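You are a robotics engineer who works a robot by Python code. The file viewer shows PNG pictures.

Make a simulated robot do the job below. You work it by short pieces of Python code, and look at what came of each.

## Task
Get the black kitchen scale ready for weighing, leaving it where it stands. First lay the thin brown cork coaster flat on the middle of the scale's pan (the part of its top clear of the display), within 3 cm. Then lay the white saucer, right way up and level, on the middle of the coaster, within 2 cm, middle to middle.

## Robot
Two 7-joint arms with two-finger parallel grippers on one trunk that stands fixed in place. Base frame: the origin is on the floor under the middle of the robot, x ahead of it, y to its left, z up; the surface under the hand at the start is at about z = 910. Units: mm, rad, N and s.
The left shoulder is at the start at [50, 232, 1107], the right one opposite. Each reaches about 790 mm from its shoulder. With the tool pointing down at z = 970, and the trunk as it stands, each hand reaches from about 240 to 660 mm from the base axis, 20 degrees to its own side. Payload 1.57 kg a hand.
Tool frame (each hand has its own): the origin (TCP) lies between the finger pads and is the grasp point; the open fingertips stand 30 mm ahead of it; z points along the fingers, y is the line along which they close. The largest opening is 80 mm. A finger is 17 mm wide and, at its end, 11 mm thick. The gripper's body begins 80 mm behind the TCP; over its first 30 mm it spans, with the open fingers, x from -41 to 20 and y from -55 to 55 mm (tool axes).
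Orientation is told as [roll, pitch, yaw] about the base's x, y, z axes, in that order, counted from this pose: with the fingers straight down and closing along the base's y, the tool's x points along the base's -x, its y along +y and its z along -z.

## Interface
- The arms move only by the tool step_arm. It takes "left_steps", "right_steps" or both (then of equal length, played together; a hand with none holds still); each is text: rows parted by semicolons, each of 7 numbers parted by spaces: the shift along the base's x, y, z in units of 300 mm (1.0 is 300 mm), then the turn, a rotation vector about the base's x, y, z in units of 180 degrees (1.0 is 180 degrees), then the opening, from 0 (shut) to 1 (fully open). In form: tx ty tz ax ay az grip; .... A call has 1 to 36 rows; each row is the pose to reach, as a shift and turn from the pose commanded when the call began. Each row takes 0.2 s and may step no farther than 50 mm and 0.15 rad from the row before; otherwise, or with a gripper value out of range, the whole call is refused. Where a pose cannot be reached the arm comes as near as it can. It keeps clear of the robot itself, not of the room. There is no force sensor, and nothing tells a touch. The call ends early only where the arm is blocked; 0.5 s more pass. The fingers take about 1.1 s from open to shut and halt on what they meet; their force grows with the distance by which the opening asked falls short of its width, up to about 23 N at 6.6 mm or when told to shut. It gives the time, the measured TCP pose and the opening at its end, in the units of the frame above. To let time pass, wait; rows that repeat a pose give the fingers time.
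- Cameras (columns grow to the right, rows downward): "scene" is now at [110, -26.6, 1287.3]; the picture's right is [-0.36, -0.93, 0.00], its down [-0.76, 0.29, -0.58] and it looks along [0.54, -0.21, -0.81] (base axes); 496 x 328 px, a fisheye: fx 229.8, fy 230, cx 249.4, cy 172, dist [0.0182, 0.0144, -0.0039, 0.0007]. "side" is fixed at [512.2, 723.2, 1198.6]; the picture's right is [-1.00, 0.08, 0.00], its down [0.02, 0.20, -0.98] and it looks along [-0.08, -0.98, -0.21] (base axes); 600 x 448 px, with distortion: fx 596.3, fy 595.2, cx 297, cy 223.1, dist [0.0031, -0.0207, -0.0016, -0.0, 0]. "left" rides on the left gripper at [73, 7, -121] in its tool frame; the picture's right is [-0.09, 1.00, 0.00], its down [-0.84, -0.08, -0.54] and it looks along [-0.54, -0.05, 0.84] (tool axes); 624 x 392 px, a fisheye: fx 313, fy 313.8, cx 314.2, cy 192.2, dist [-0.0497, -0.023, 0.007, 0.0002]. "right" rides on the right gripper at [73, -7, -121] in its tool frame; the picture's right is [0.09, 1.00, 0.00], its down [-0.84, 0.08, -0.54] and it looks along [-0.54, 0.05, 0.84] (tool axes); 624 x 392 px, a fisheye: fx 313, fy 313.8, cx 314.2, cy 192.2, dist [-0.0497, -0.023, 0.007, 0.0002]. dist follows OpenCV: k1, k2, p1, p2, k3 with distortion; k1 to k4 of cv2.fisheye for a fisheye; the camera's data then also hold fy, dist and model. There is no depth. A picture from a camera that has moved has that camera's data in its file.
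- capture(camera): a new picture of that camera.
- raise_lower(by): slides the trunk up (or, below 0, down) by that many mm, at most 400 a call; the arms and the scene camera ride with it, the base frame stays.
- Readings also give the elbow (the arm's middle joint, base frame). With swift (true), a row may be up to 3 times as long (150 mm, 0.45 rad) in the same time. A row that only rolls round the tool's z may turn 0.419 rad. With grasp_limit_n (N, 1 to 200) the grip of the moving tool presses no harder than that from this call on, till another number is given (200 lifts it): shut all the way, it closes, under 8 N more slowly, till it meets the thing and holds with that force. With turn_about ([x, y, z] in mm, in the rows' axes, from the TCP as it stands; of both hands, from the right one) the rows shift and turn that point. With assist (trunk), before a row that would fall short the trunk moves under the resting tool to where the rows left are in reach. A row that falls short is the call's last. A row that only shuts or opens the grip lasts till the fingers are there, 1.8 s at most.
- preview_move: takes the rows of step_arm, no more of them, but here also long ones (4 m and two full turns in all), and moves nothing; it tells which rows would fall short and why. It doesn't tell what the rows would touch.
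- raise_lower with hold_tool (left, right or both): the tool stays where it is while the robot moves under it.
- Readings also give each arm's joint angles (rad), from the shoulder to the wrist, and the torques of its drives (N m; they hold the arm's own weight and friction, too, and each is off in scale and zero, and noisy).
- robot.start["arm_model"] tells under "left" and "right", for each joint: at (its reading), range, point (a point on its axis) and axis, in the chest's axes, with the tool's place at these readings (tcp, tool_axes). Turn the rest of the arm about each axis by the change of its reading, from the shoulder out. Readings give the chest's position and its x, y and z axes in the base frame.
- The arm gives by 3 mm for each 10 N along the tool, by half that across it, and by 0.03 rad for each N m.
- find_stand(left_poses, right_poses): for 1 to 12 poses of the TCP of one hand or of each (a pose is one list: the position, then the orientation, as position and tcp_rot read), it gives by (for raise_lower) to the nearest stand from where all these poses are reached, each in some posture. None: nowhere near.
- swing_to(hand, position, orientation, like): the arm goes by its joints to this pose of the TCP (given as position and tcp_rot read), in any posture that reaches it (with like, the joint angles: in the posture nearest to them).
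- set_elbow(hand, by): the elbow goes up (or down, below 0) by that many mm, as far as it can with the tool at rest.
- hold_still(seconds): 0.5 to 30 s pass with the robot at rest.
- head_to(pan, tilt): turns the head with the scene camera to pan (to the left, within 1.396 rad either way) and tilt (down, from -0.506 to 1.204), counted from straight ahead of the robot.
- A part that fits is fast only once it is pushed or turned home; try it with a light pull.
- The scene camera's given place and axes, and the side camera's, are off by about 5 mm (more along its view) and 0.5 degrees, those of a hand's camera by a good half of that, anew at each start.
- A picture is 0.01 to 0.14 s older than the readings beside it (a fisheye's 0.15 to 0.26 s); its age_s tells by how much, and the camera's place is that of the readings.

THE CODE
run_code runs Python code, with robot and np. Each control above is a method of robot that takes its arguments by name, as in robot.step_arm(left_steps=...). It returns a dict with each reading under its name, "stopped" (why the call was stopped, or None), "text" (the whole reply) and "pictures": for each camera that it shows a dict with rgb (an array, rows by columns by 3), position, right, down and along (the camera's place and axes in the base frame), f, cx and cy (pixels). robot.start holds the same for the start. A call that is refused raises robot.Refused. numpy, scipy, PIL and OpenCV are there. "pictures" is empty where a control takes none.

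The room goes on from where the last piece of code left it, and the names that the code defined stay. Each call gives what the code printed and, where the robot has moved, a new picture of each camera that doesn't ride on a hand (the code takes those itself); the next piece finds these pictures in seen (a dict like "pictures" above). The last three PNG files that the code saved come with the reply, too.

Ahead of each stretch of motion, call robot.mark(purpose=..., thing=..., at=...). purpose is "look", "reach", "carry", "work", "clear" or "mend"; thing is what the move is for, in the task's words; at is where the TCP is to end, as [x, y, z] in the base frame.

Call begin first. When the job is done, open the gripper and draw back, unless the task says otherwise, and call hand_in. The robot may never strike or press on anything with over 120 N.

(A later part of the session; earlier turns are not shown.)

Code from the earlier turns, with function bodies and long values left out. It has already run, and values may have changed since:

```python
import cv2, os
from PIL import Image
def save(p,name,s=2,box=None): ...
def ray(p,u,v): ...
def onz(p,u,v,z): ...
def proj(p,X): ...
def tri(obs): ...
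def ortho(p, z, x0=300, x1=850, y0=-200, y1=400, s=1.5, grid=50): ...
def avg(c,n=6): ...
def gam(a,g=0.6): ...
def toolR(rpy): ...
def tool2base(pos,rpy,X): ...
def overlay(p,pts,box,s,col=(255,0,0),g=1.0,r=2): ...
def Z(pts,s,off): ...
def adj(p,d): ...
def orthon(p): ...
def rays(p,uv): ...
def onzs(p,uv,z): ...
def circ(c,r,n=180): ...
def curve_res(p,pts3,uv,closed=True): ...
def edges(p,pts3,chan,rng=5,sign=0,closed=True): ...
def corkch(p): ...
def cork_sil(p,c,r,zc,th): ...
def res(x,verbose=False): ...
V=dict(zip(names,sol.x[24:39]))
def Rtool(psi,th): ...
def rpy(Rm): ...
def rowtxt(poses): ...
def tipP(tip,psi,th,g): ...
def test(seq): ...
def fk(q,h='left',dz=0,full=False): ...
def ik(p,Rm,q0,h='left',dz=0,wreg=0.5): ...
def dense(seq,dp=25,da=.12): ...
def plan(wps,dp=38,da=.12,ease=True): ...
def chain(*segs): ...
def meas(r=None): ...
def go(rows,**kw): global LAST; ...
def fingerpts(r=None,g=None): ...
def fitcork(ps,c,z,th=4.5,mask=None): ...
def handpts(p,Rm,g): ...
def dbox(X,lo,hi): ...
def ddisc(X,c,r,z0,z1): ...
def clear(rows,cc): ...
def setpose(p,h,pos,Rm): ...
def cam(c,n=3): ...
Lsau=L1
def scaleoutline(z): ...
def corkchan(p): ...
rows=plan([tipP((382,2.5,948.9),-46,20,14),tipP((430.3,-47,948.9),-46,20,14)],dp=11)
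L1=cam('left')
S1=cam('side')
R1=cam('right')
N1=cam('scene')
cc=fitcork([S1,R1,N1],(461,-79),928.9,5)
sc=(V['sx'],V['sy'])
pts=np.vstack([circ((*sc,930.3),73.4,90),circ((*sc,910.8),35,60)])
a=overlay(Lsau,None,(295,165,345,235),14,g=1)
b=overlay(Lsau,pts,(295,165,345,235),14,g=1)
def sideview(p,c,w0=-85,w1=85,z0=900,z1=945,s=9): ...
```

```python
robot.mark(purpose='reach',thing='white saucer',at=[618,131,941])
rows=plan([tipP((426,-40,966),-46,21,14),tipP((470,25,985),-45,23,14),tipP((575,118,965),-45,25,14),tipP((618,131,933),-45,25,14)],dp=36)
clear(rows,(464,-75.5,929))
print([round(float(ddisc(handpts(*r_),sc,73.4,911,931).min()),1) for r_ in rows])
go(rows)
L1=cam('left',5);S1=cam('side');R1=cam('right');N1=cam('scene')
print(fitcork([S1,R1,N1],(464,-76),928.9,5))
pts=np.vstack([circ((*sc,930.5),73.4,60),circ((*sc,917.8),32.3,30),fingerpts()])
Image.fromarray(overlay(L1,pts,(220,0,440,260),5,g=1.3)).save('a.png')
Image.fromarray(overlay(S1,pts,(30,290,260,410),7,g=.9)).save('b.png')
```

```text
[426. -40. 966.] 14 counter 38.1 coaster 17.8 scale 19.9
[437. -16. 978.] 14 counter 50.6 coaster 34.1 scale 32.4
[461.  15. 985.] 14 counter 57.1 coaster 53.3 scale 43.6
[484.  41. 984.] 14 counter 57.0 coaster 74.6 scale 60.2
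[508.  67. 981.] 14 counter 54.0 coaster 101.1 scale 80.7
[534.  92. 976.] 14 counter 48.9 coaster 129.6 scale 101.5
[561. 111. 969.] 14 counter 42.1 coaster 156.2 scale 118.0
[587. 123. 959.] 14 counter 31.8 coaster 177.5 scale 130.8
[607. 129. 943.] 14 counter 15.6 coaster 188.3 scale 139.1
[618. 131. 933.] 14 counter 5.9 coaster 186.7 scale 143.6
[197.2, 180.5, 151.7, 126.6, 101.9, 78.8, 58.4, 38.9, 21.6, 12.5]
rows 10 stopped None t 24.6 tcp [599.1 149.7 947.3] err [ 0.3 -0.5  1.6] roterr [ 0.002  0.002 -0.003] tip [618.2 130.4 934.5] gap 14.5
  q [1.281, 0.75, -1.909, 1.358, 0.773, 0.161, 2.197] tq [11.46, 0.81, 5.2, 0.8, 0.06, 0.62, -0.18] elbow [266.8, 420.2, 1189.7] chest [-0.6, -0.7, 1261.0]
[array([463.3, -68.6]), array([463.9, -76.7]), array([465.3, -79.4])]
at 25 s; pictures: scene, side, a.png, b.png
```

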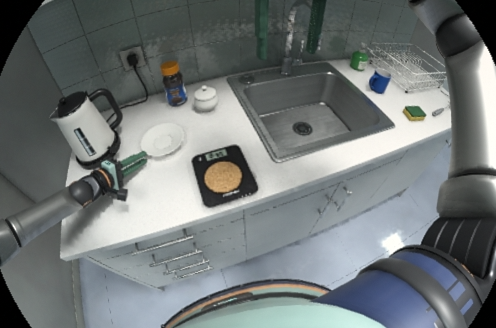

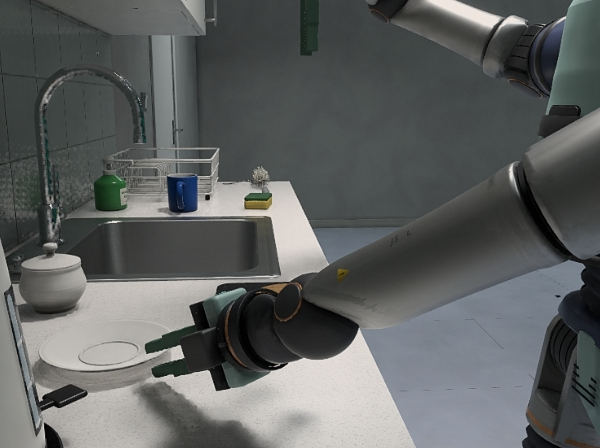

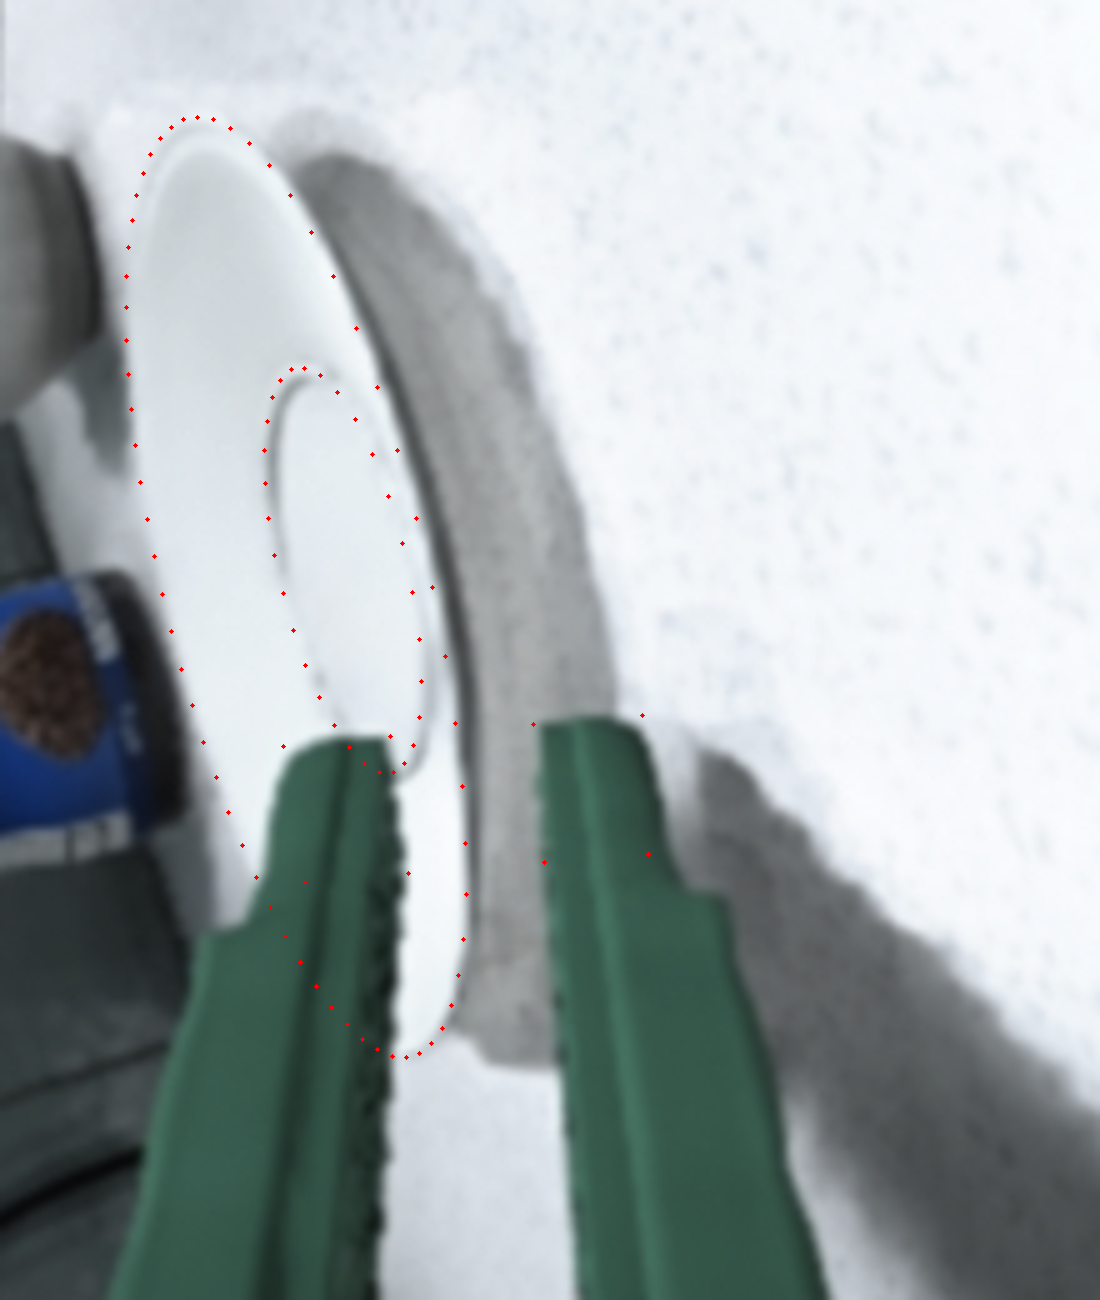

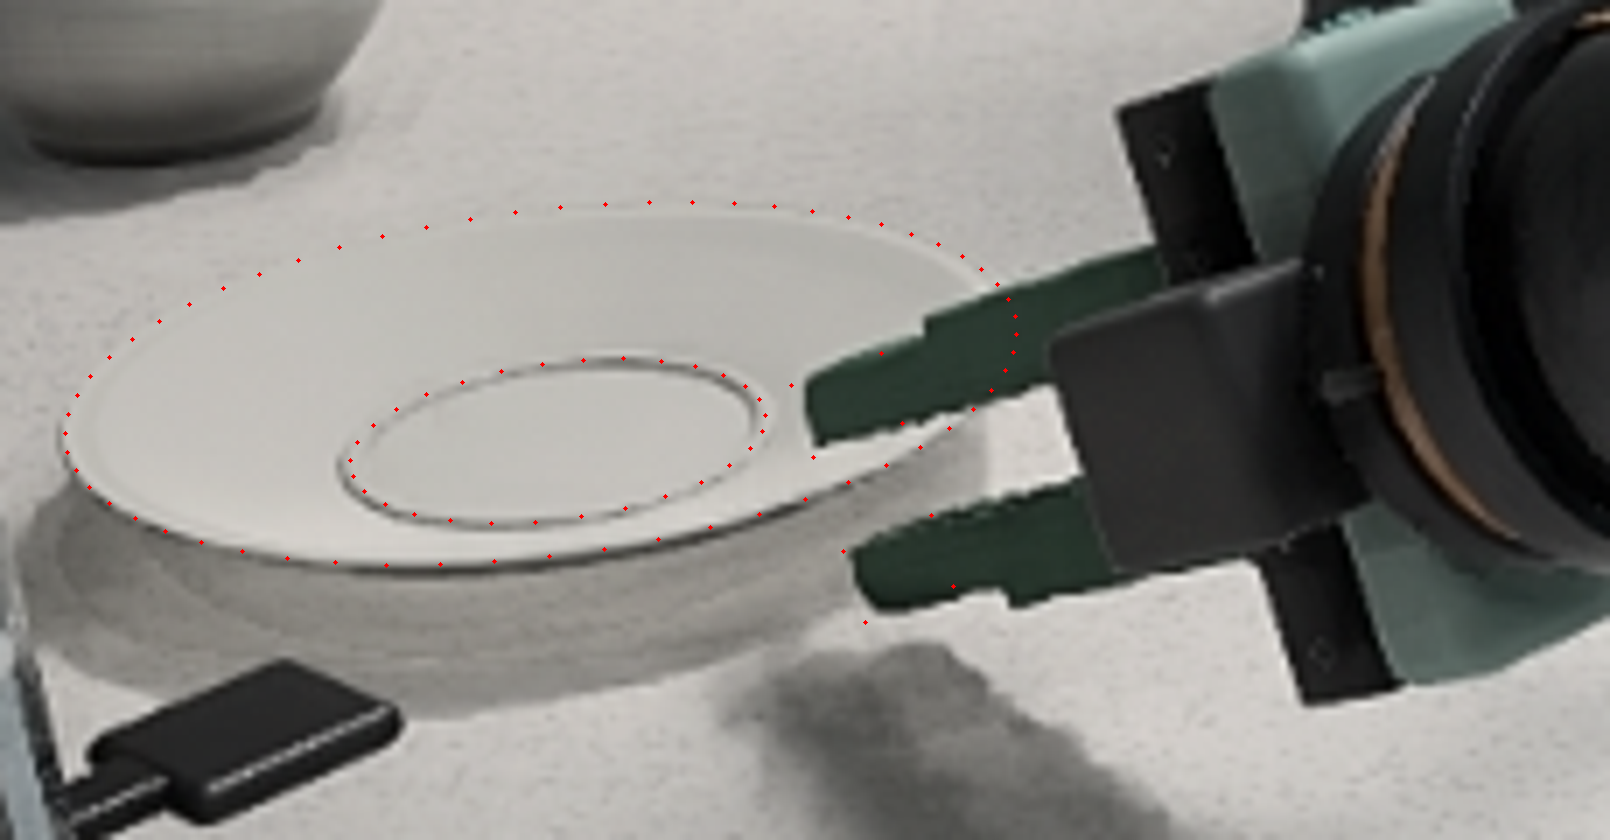

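```python
rows=plan([tipP((626,123,928.6),-45,25,14),tipP((638.6,110.8,927.6),-45,25,14)],dp=9)
go(rows)
L1=cam('left',5);S1=cam('side')
pts=np.vstack([circ((*sc,930.5),73.4,60),circ((*sc,917.8),32.3,30),fingerpts()])
Image.fromarray(overlay(L1,pts,(220,0,440,260),5,g=1.0)).save('a.png')
Image.fromarray(overlay(S1,pts,(30,290,260,410),7,g=.9)).save('b.png')
```

```text
rows 5 stopped None t 25.9 tcp [618.1 129.  939.9] err [-1.3 -1.  -0.4] roterr [ 0.002  0.002 -0.005] tip [637.2 109.7 927.1] gap 14.5
  q [1.283, 0.646, -1.932, 1.243, 0.782, 0.178, 2.231] tq [12.29, 0.45, 5.19, 0.34, 0.11, 0.55, -0.2] elbow [282.9, 394.5, 1188.2] chest [-0.6, -0.7, 1261.0]
at 26 s; pictures: scene, side, a.png, b.png
```

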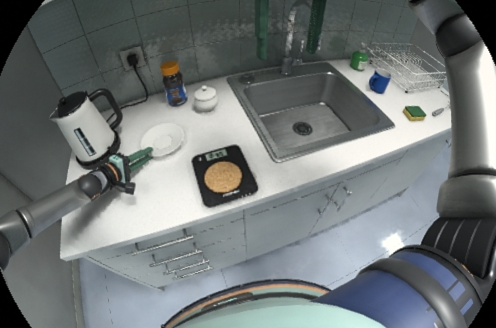

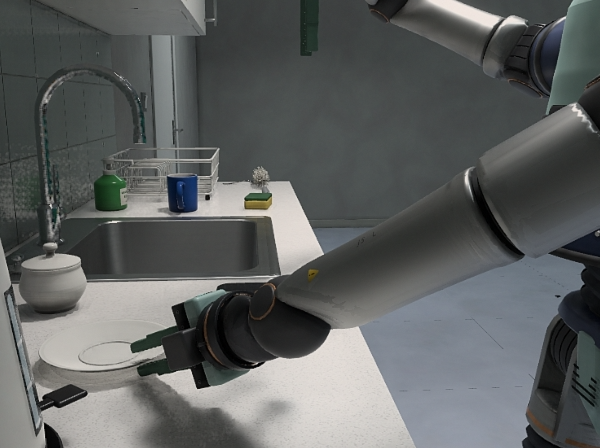

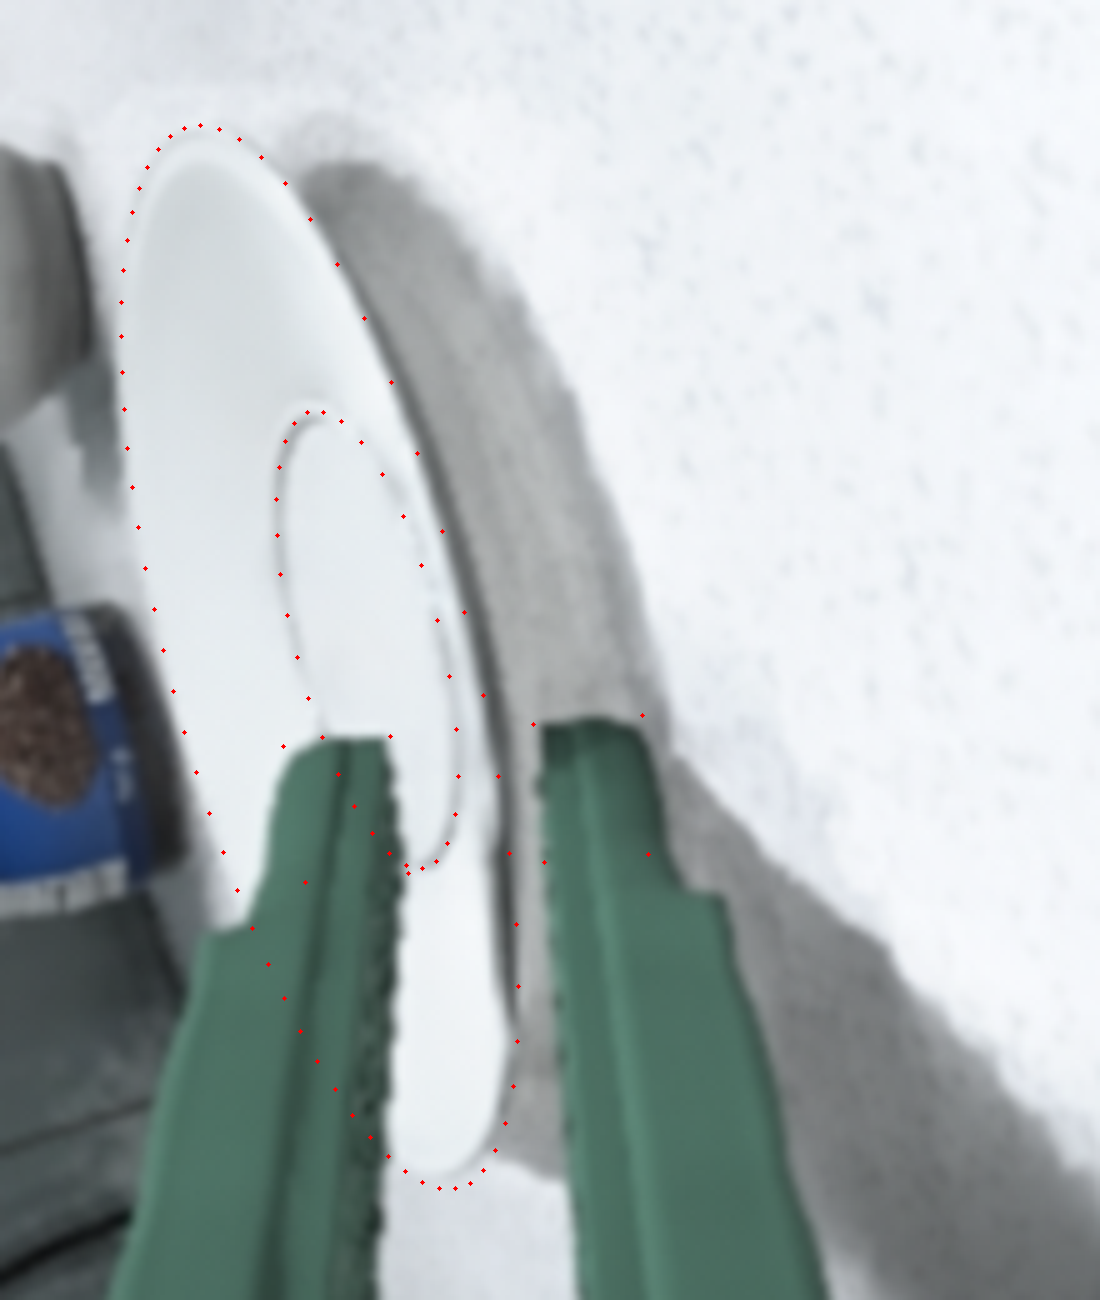

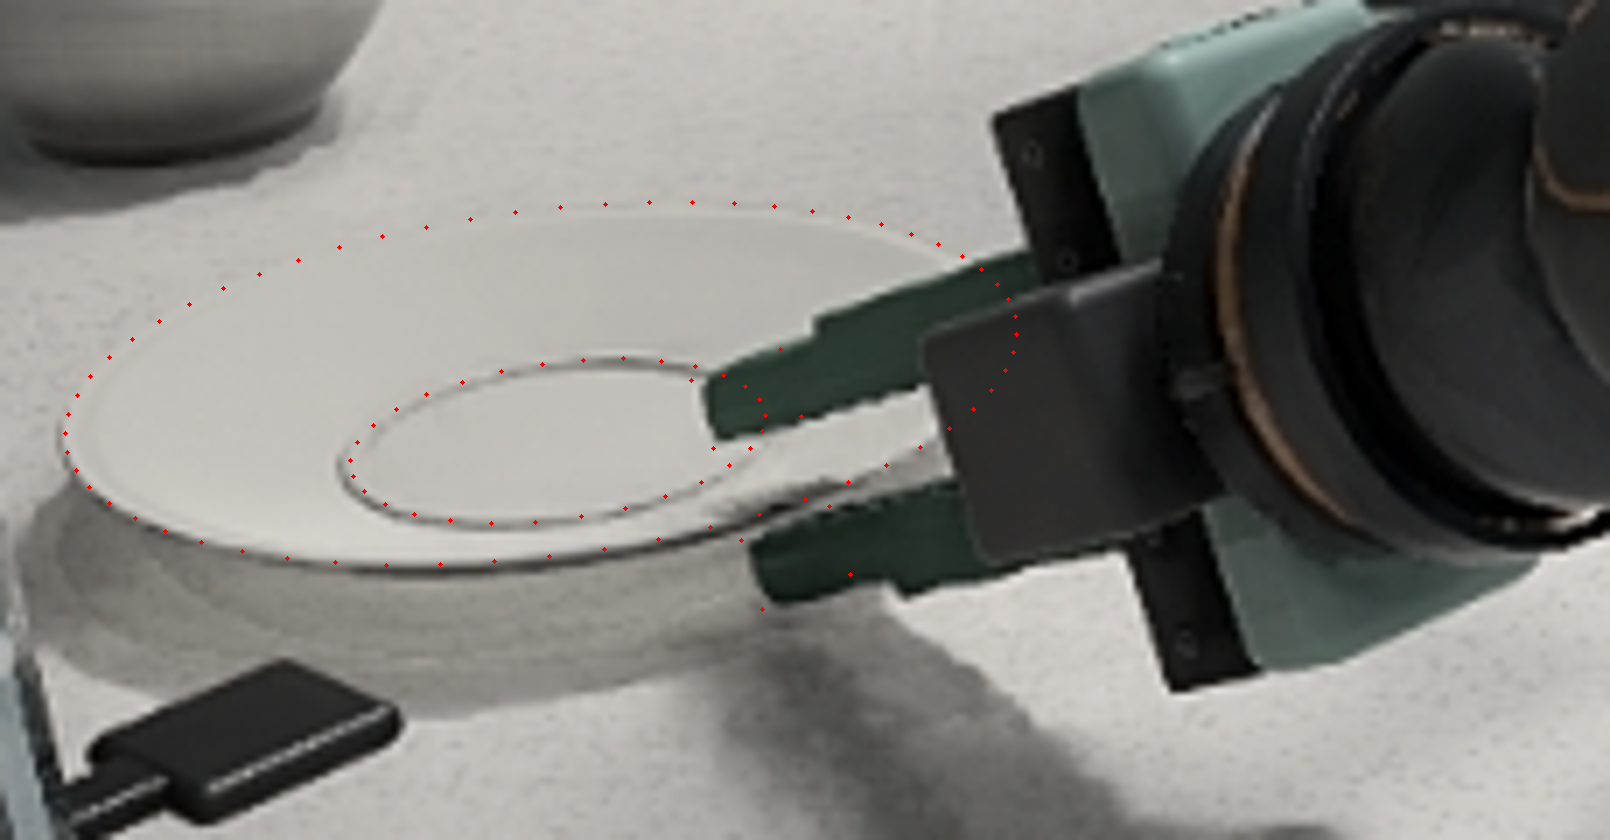

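```python
rows=plan([tipP((642.3,107.4,927.6),-45,25,14)],dp=9)
rows+=[(rows[-1][0],rows[-1][1],0)]
go(rows)
L1=cam('left',5);S1=cam('side')
pts=np.vstack([circ((*sc,930.5),73.4,60),circ((*sc,917.8),32.3,30),fingerpts()])
Image.fromarray(overlay(L1,pts,(220,0,440,260),5,g=1.0)).save('a.png')
Image.fromarray(overlay(S1,pts,(30,290,260,410),7,g=.9)).save('b.png')
Lgrip=L1
```

```text
rows 4 stopped None t 27.2 tcp [623.8 126.8 940.9] err [0.7 0.2 0.6] roterr [ 0.003  0.    -0.   ] tip [643.  107.6 928.2] gap 2.3
  q [1.288, 0.63, -1.937, 1.225, 0.785, 0.18, 2.239] tq [12.9, 0.33, 5.35, 0.58, 0.08, 0.73, -0.22] elbow [286.1, 390.8, 1185.0] chest [-0.5, -0.7, 1261.0]
at 27 s; pictures: scene, side, a.png, b.png
```

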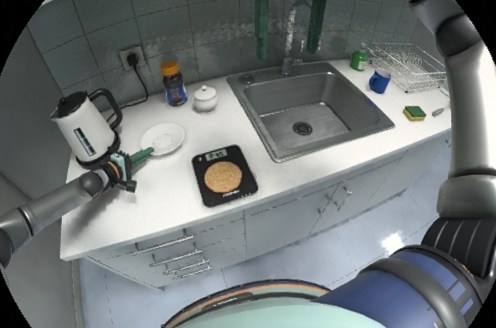

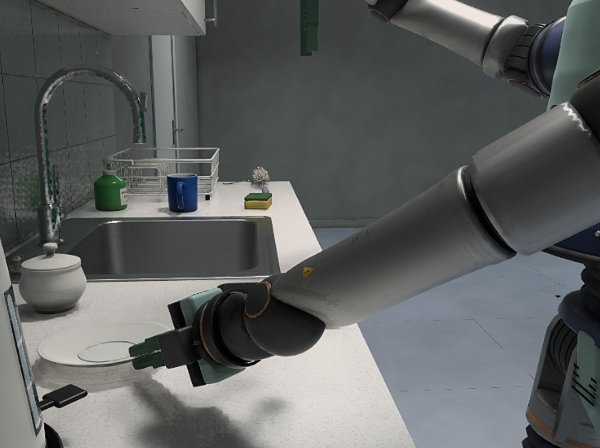

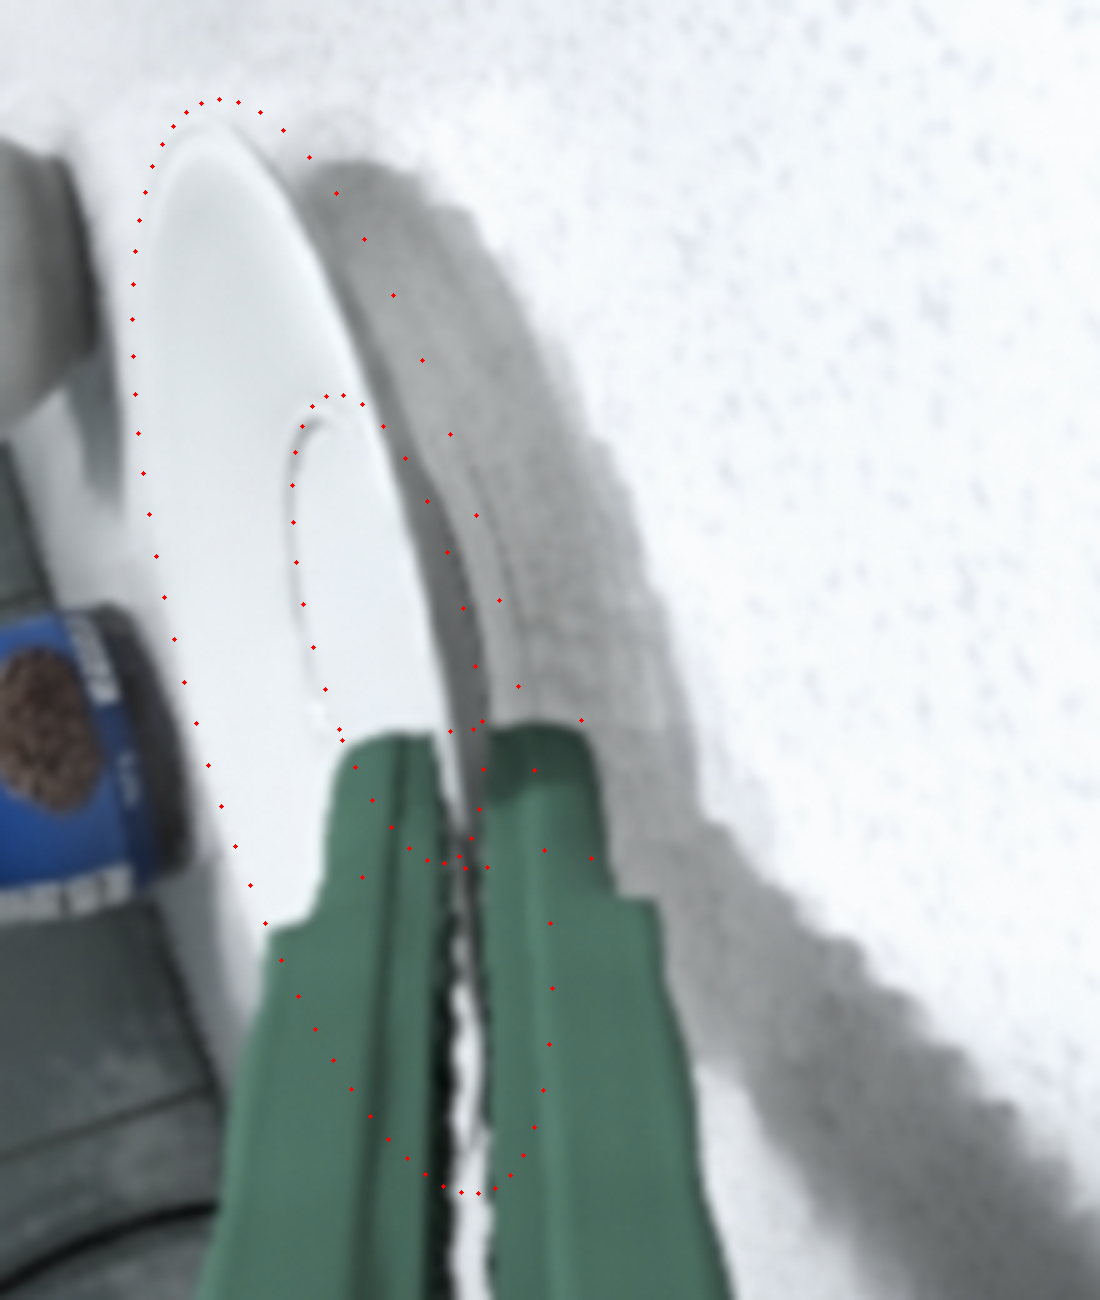

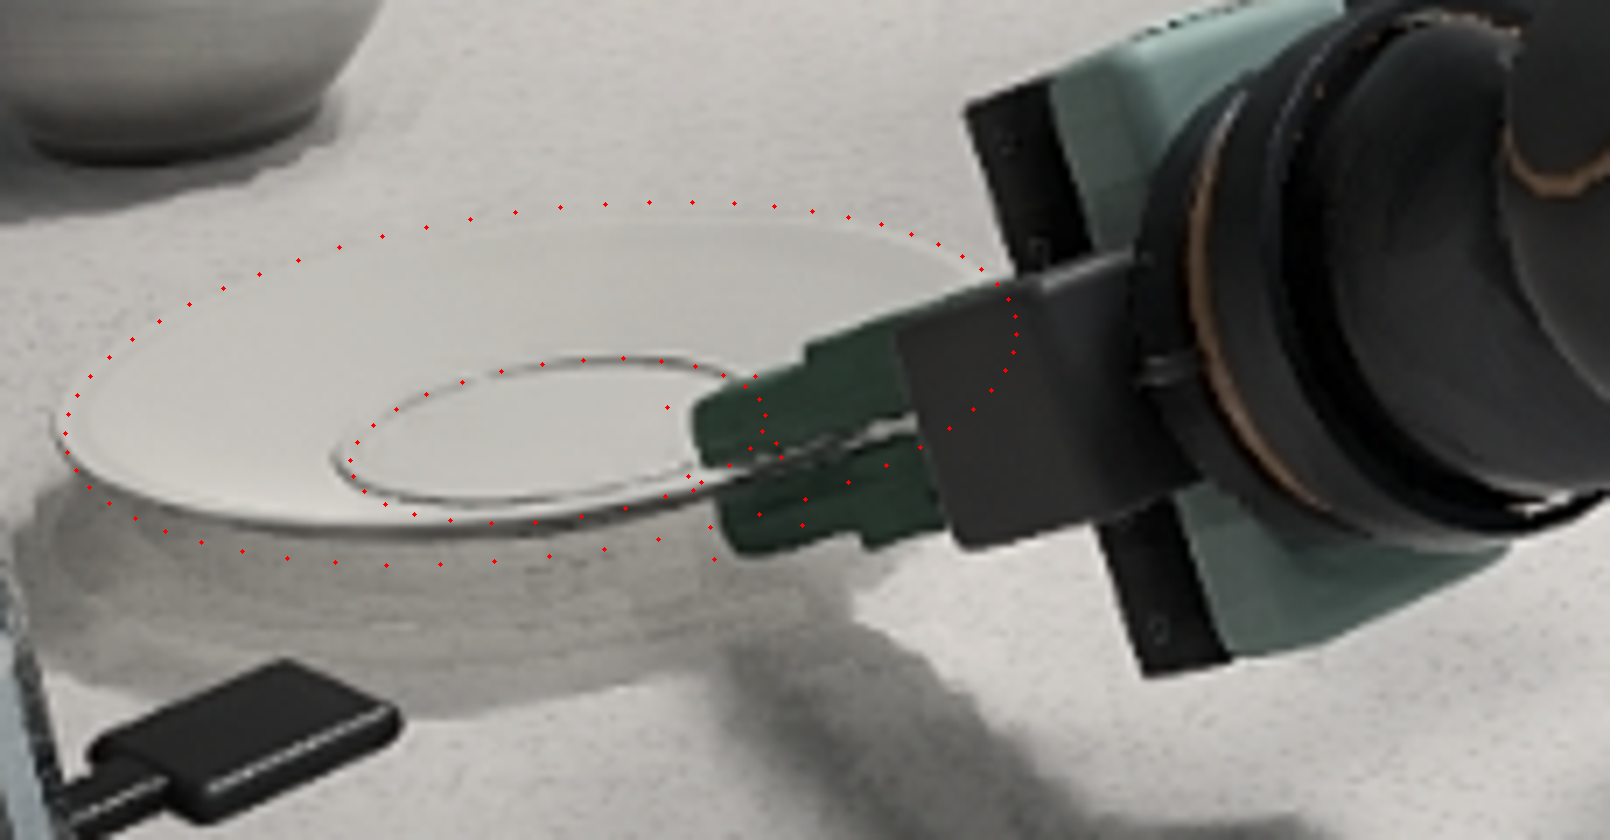

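```python
robot.mark(purpose='carry',thing='white saucer',at=[408,-20,956])
rows=plan([tipP((640,106,946),-45,23,0),tipP((625,96,968),-45,20,0)],dp=13)
go(rows)
L1=cam('left',5);S1=cam('side')
Image.fromarray(overlay(L1,None,(220,0,440,260),5,g=1.0)).save('a.png')
Image.fromarray(overlay(S1,None,(30,260,260,380),7,g=.9)).save('b.png')
```

```text
rows 5 stopped None t 28.7 tcp [605.1 116.4 978.7] err [0.  0.5 0.4] roterr [ 0.001 -0.002  0.001] tip [625.1  96.5 968.5] gap 3.5
  q [1.171, 0.74, -1.681, 1.414, 0.785, 0.079, 2.089] tq [12.65, 0.46, 6.05, 0.89, -0.07, 0.97, -0.15] elbow [262.9, 415.3, 1171.5] chest [-0.5, -0.7, 1261.0]
at 29 s; pictures: scene, side, a.png, b.png
```

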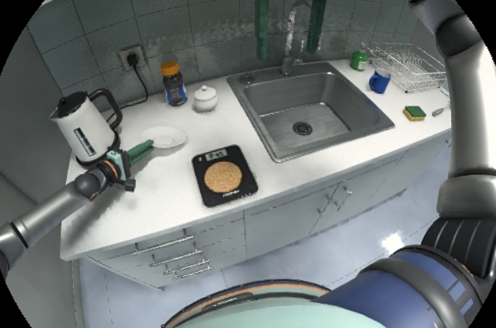

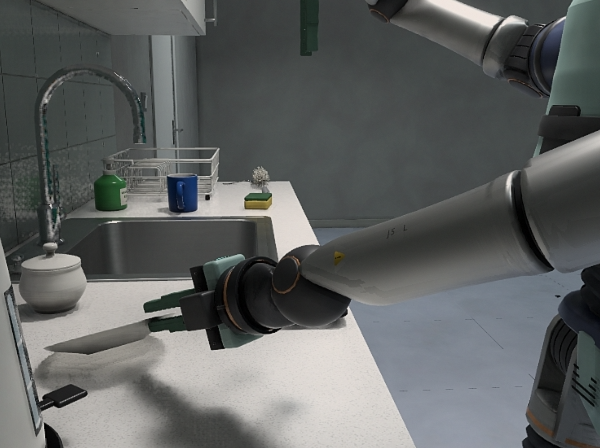

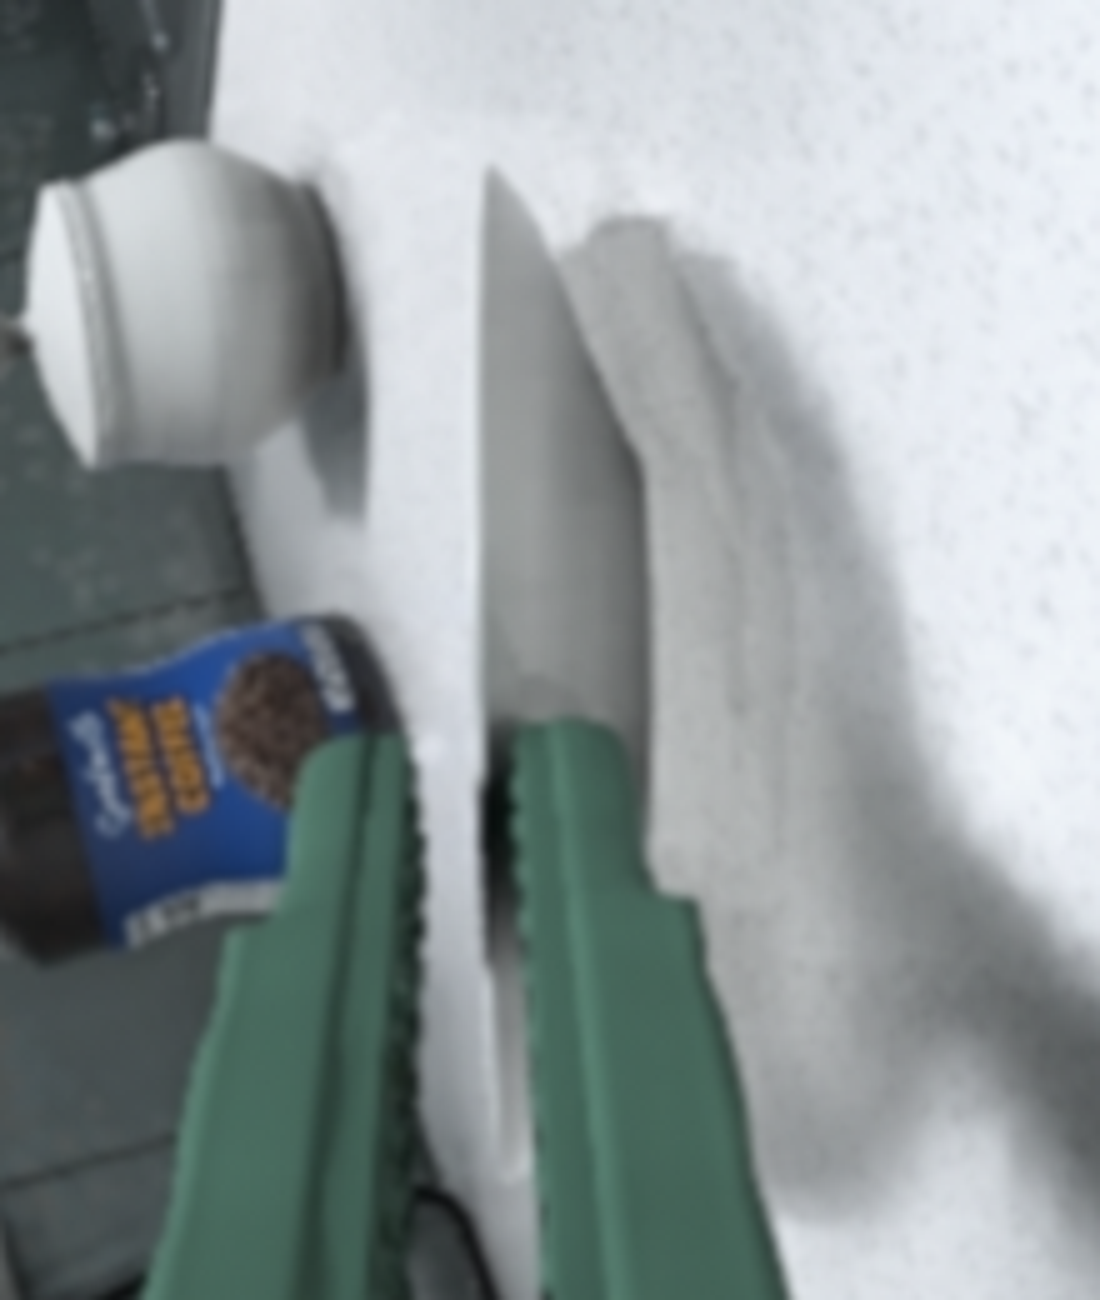

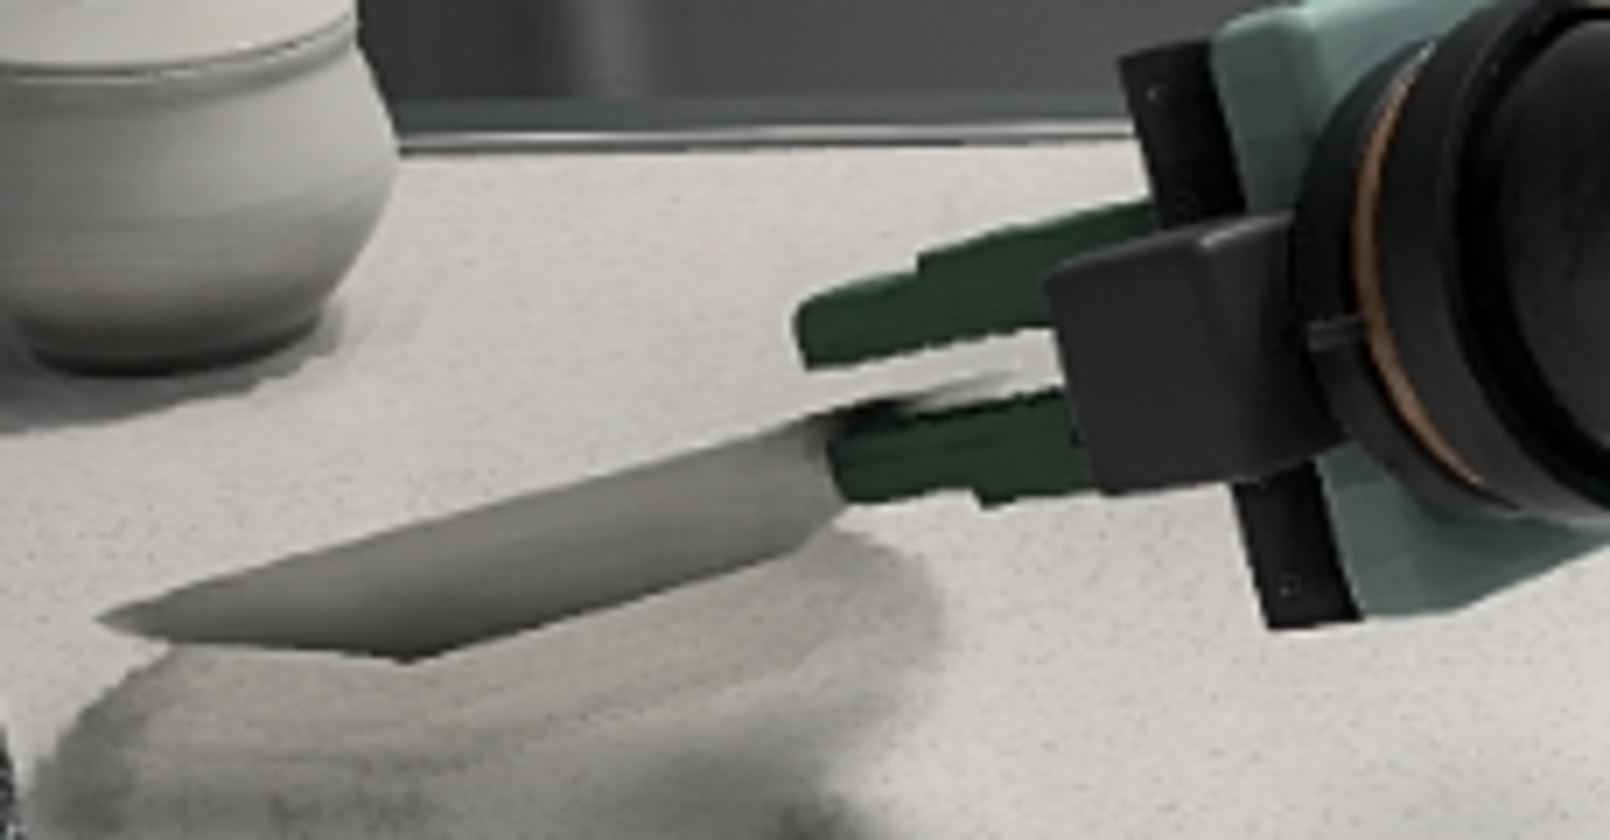

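```python
rr=robot.capture(camera='left');print(rr['text'],rr.keys())
L2=cam('left',1);S2=cam('side',1);R2=cam('right',1);N2=cam('scene',1)
print(np.abs(L2['rgb'].astype(float)-L1['rgb']).mean())
Image.fromarray(overlay(L2,fingerpts(),(220,0,440,260),5,g=1.0)).save('a.png')
Image.fromarray(np.vstack([overlay(S2,fingerpts(),(30,280,230,380),7,g=.9),overlay(seen['side'],None,(30,280,230,380),7,g=.9)])).save('b.png')
Image.fromarray(np.hstack([overlay(R2,None,(390,120,520,250),6,g=1.2),overlay(N2,None,(100,80,230,210),6,g=1.2)])).save('c.png')
```

```text
taken dict_keys(['stopped', 'text', 'taken', 'pictures'])
0.8943561398918541
at 29 s; pictures: a.png, b.png, c.png
```

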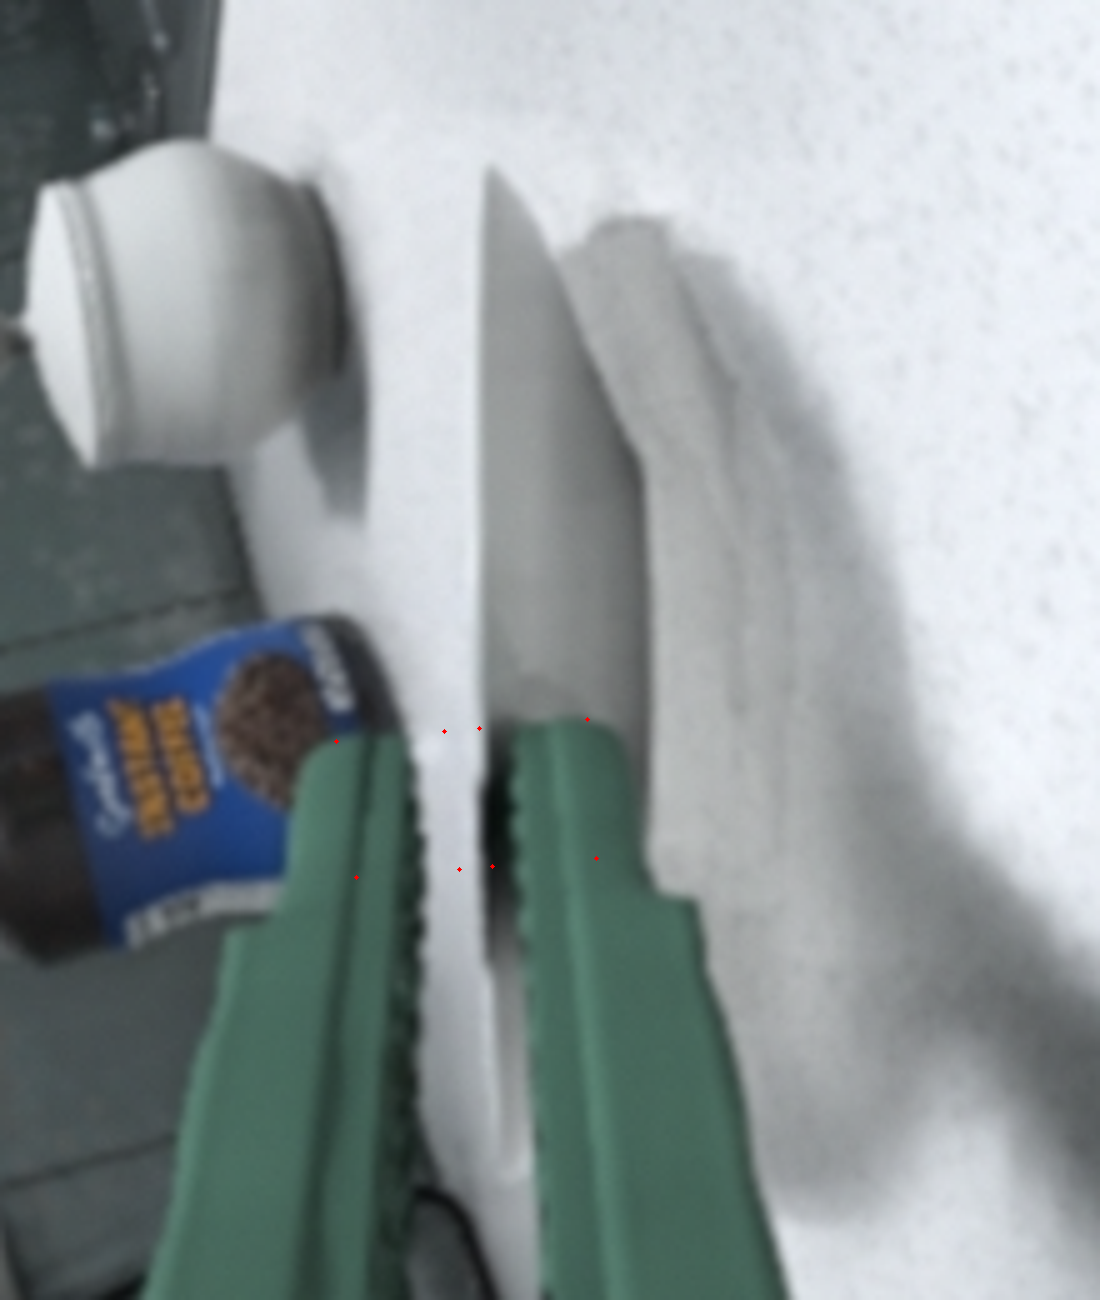

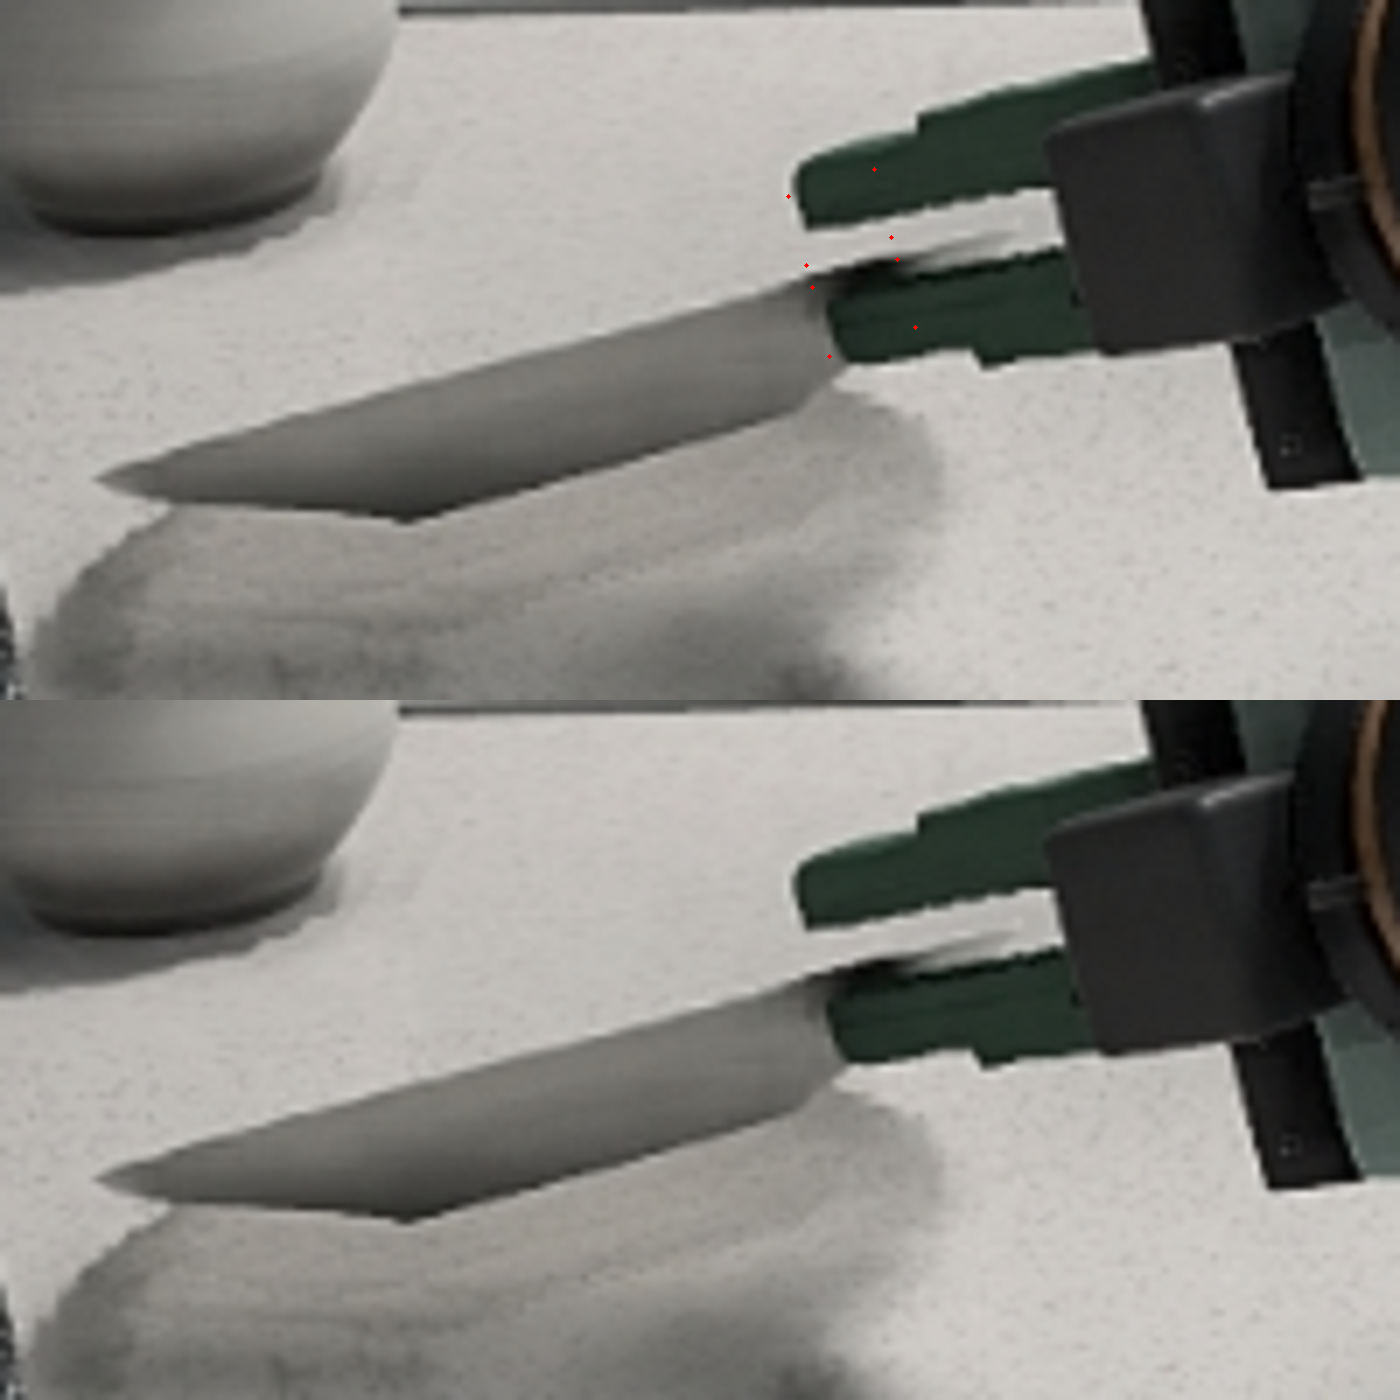

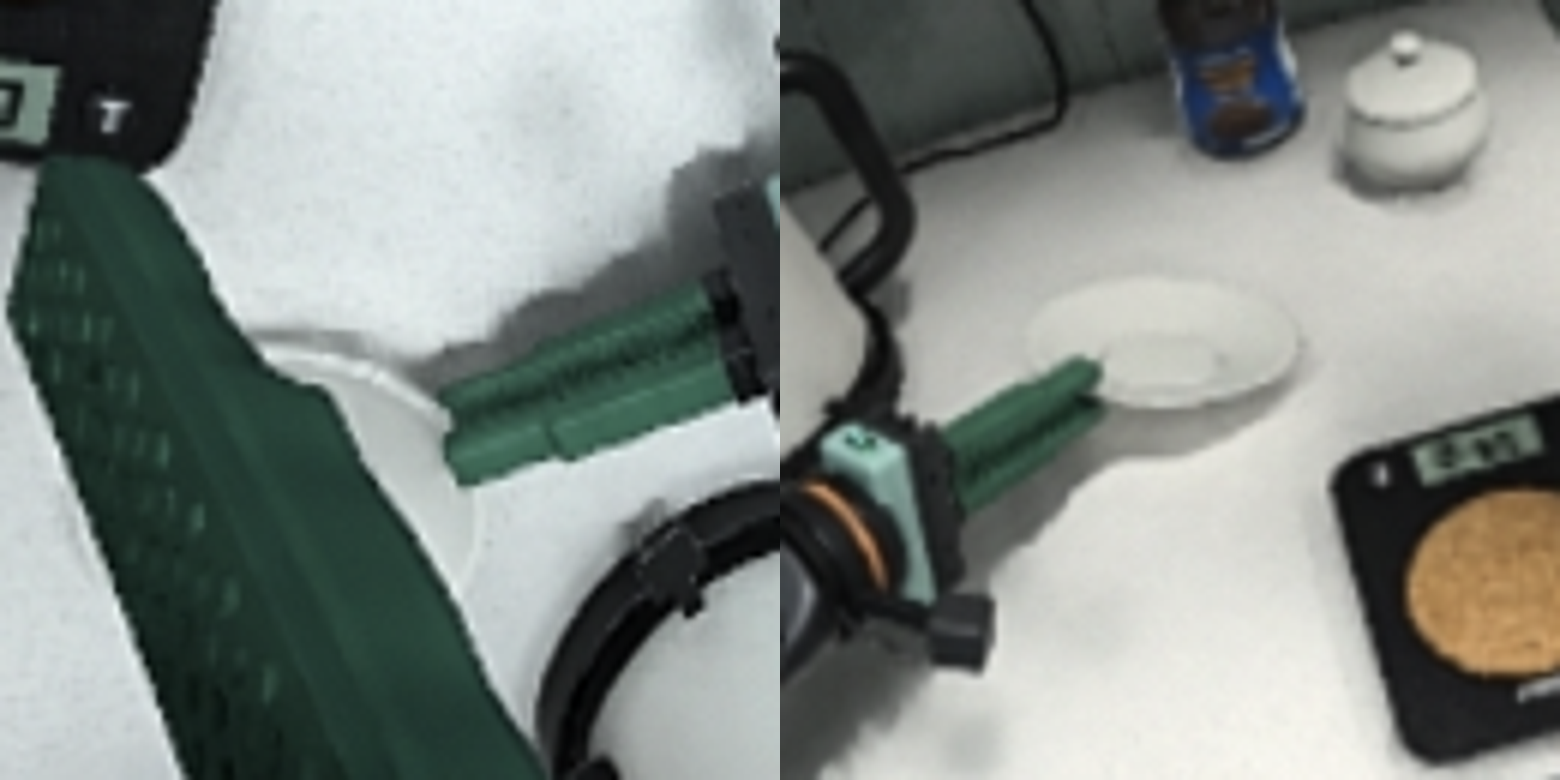

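```python
def stretch(p,box,s,lo,hi):
    a=np.asarray(p['rgb']).astype(float);a=np.clip((a-lo)/(hi-lo),0,1)*255;q=dict(p);q['rgb']=a.astype(np.uint8);return q
L2=cam('left',8);S2=cam('side',8);N2=cam('scene',8)
Image.fromarray(overlay(stretch(L2,0,0,185,240),None,(250,10,400,260),6)).save('a.png')
Image.fromarray(overlay(stretch(S2,0,0,165,215),None,(30,290,200,370),9)).save('b.png')
Image.fromarray(overlay(stretch(N2,0,0,170,235),None,(130,115,200,160),18)).save('c.png')
```

```text
at 29 s; pictures: a.png, b.png, c.png
```

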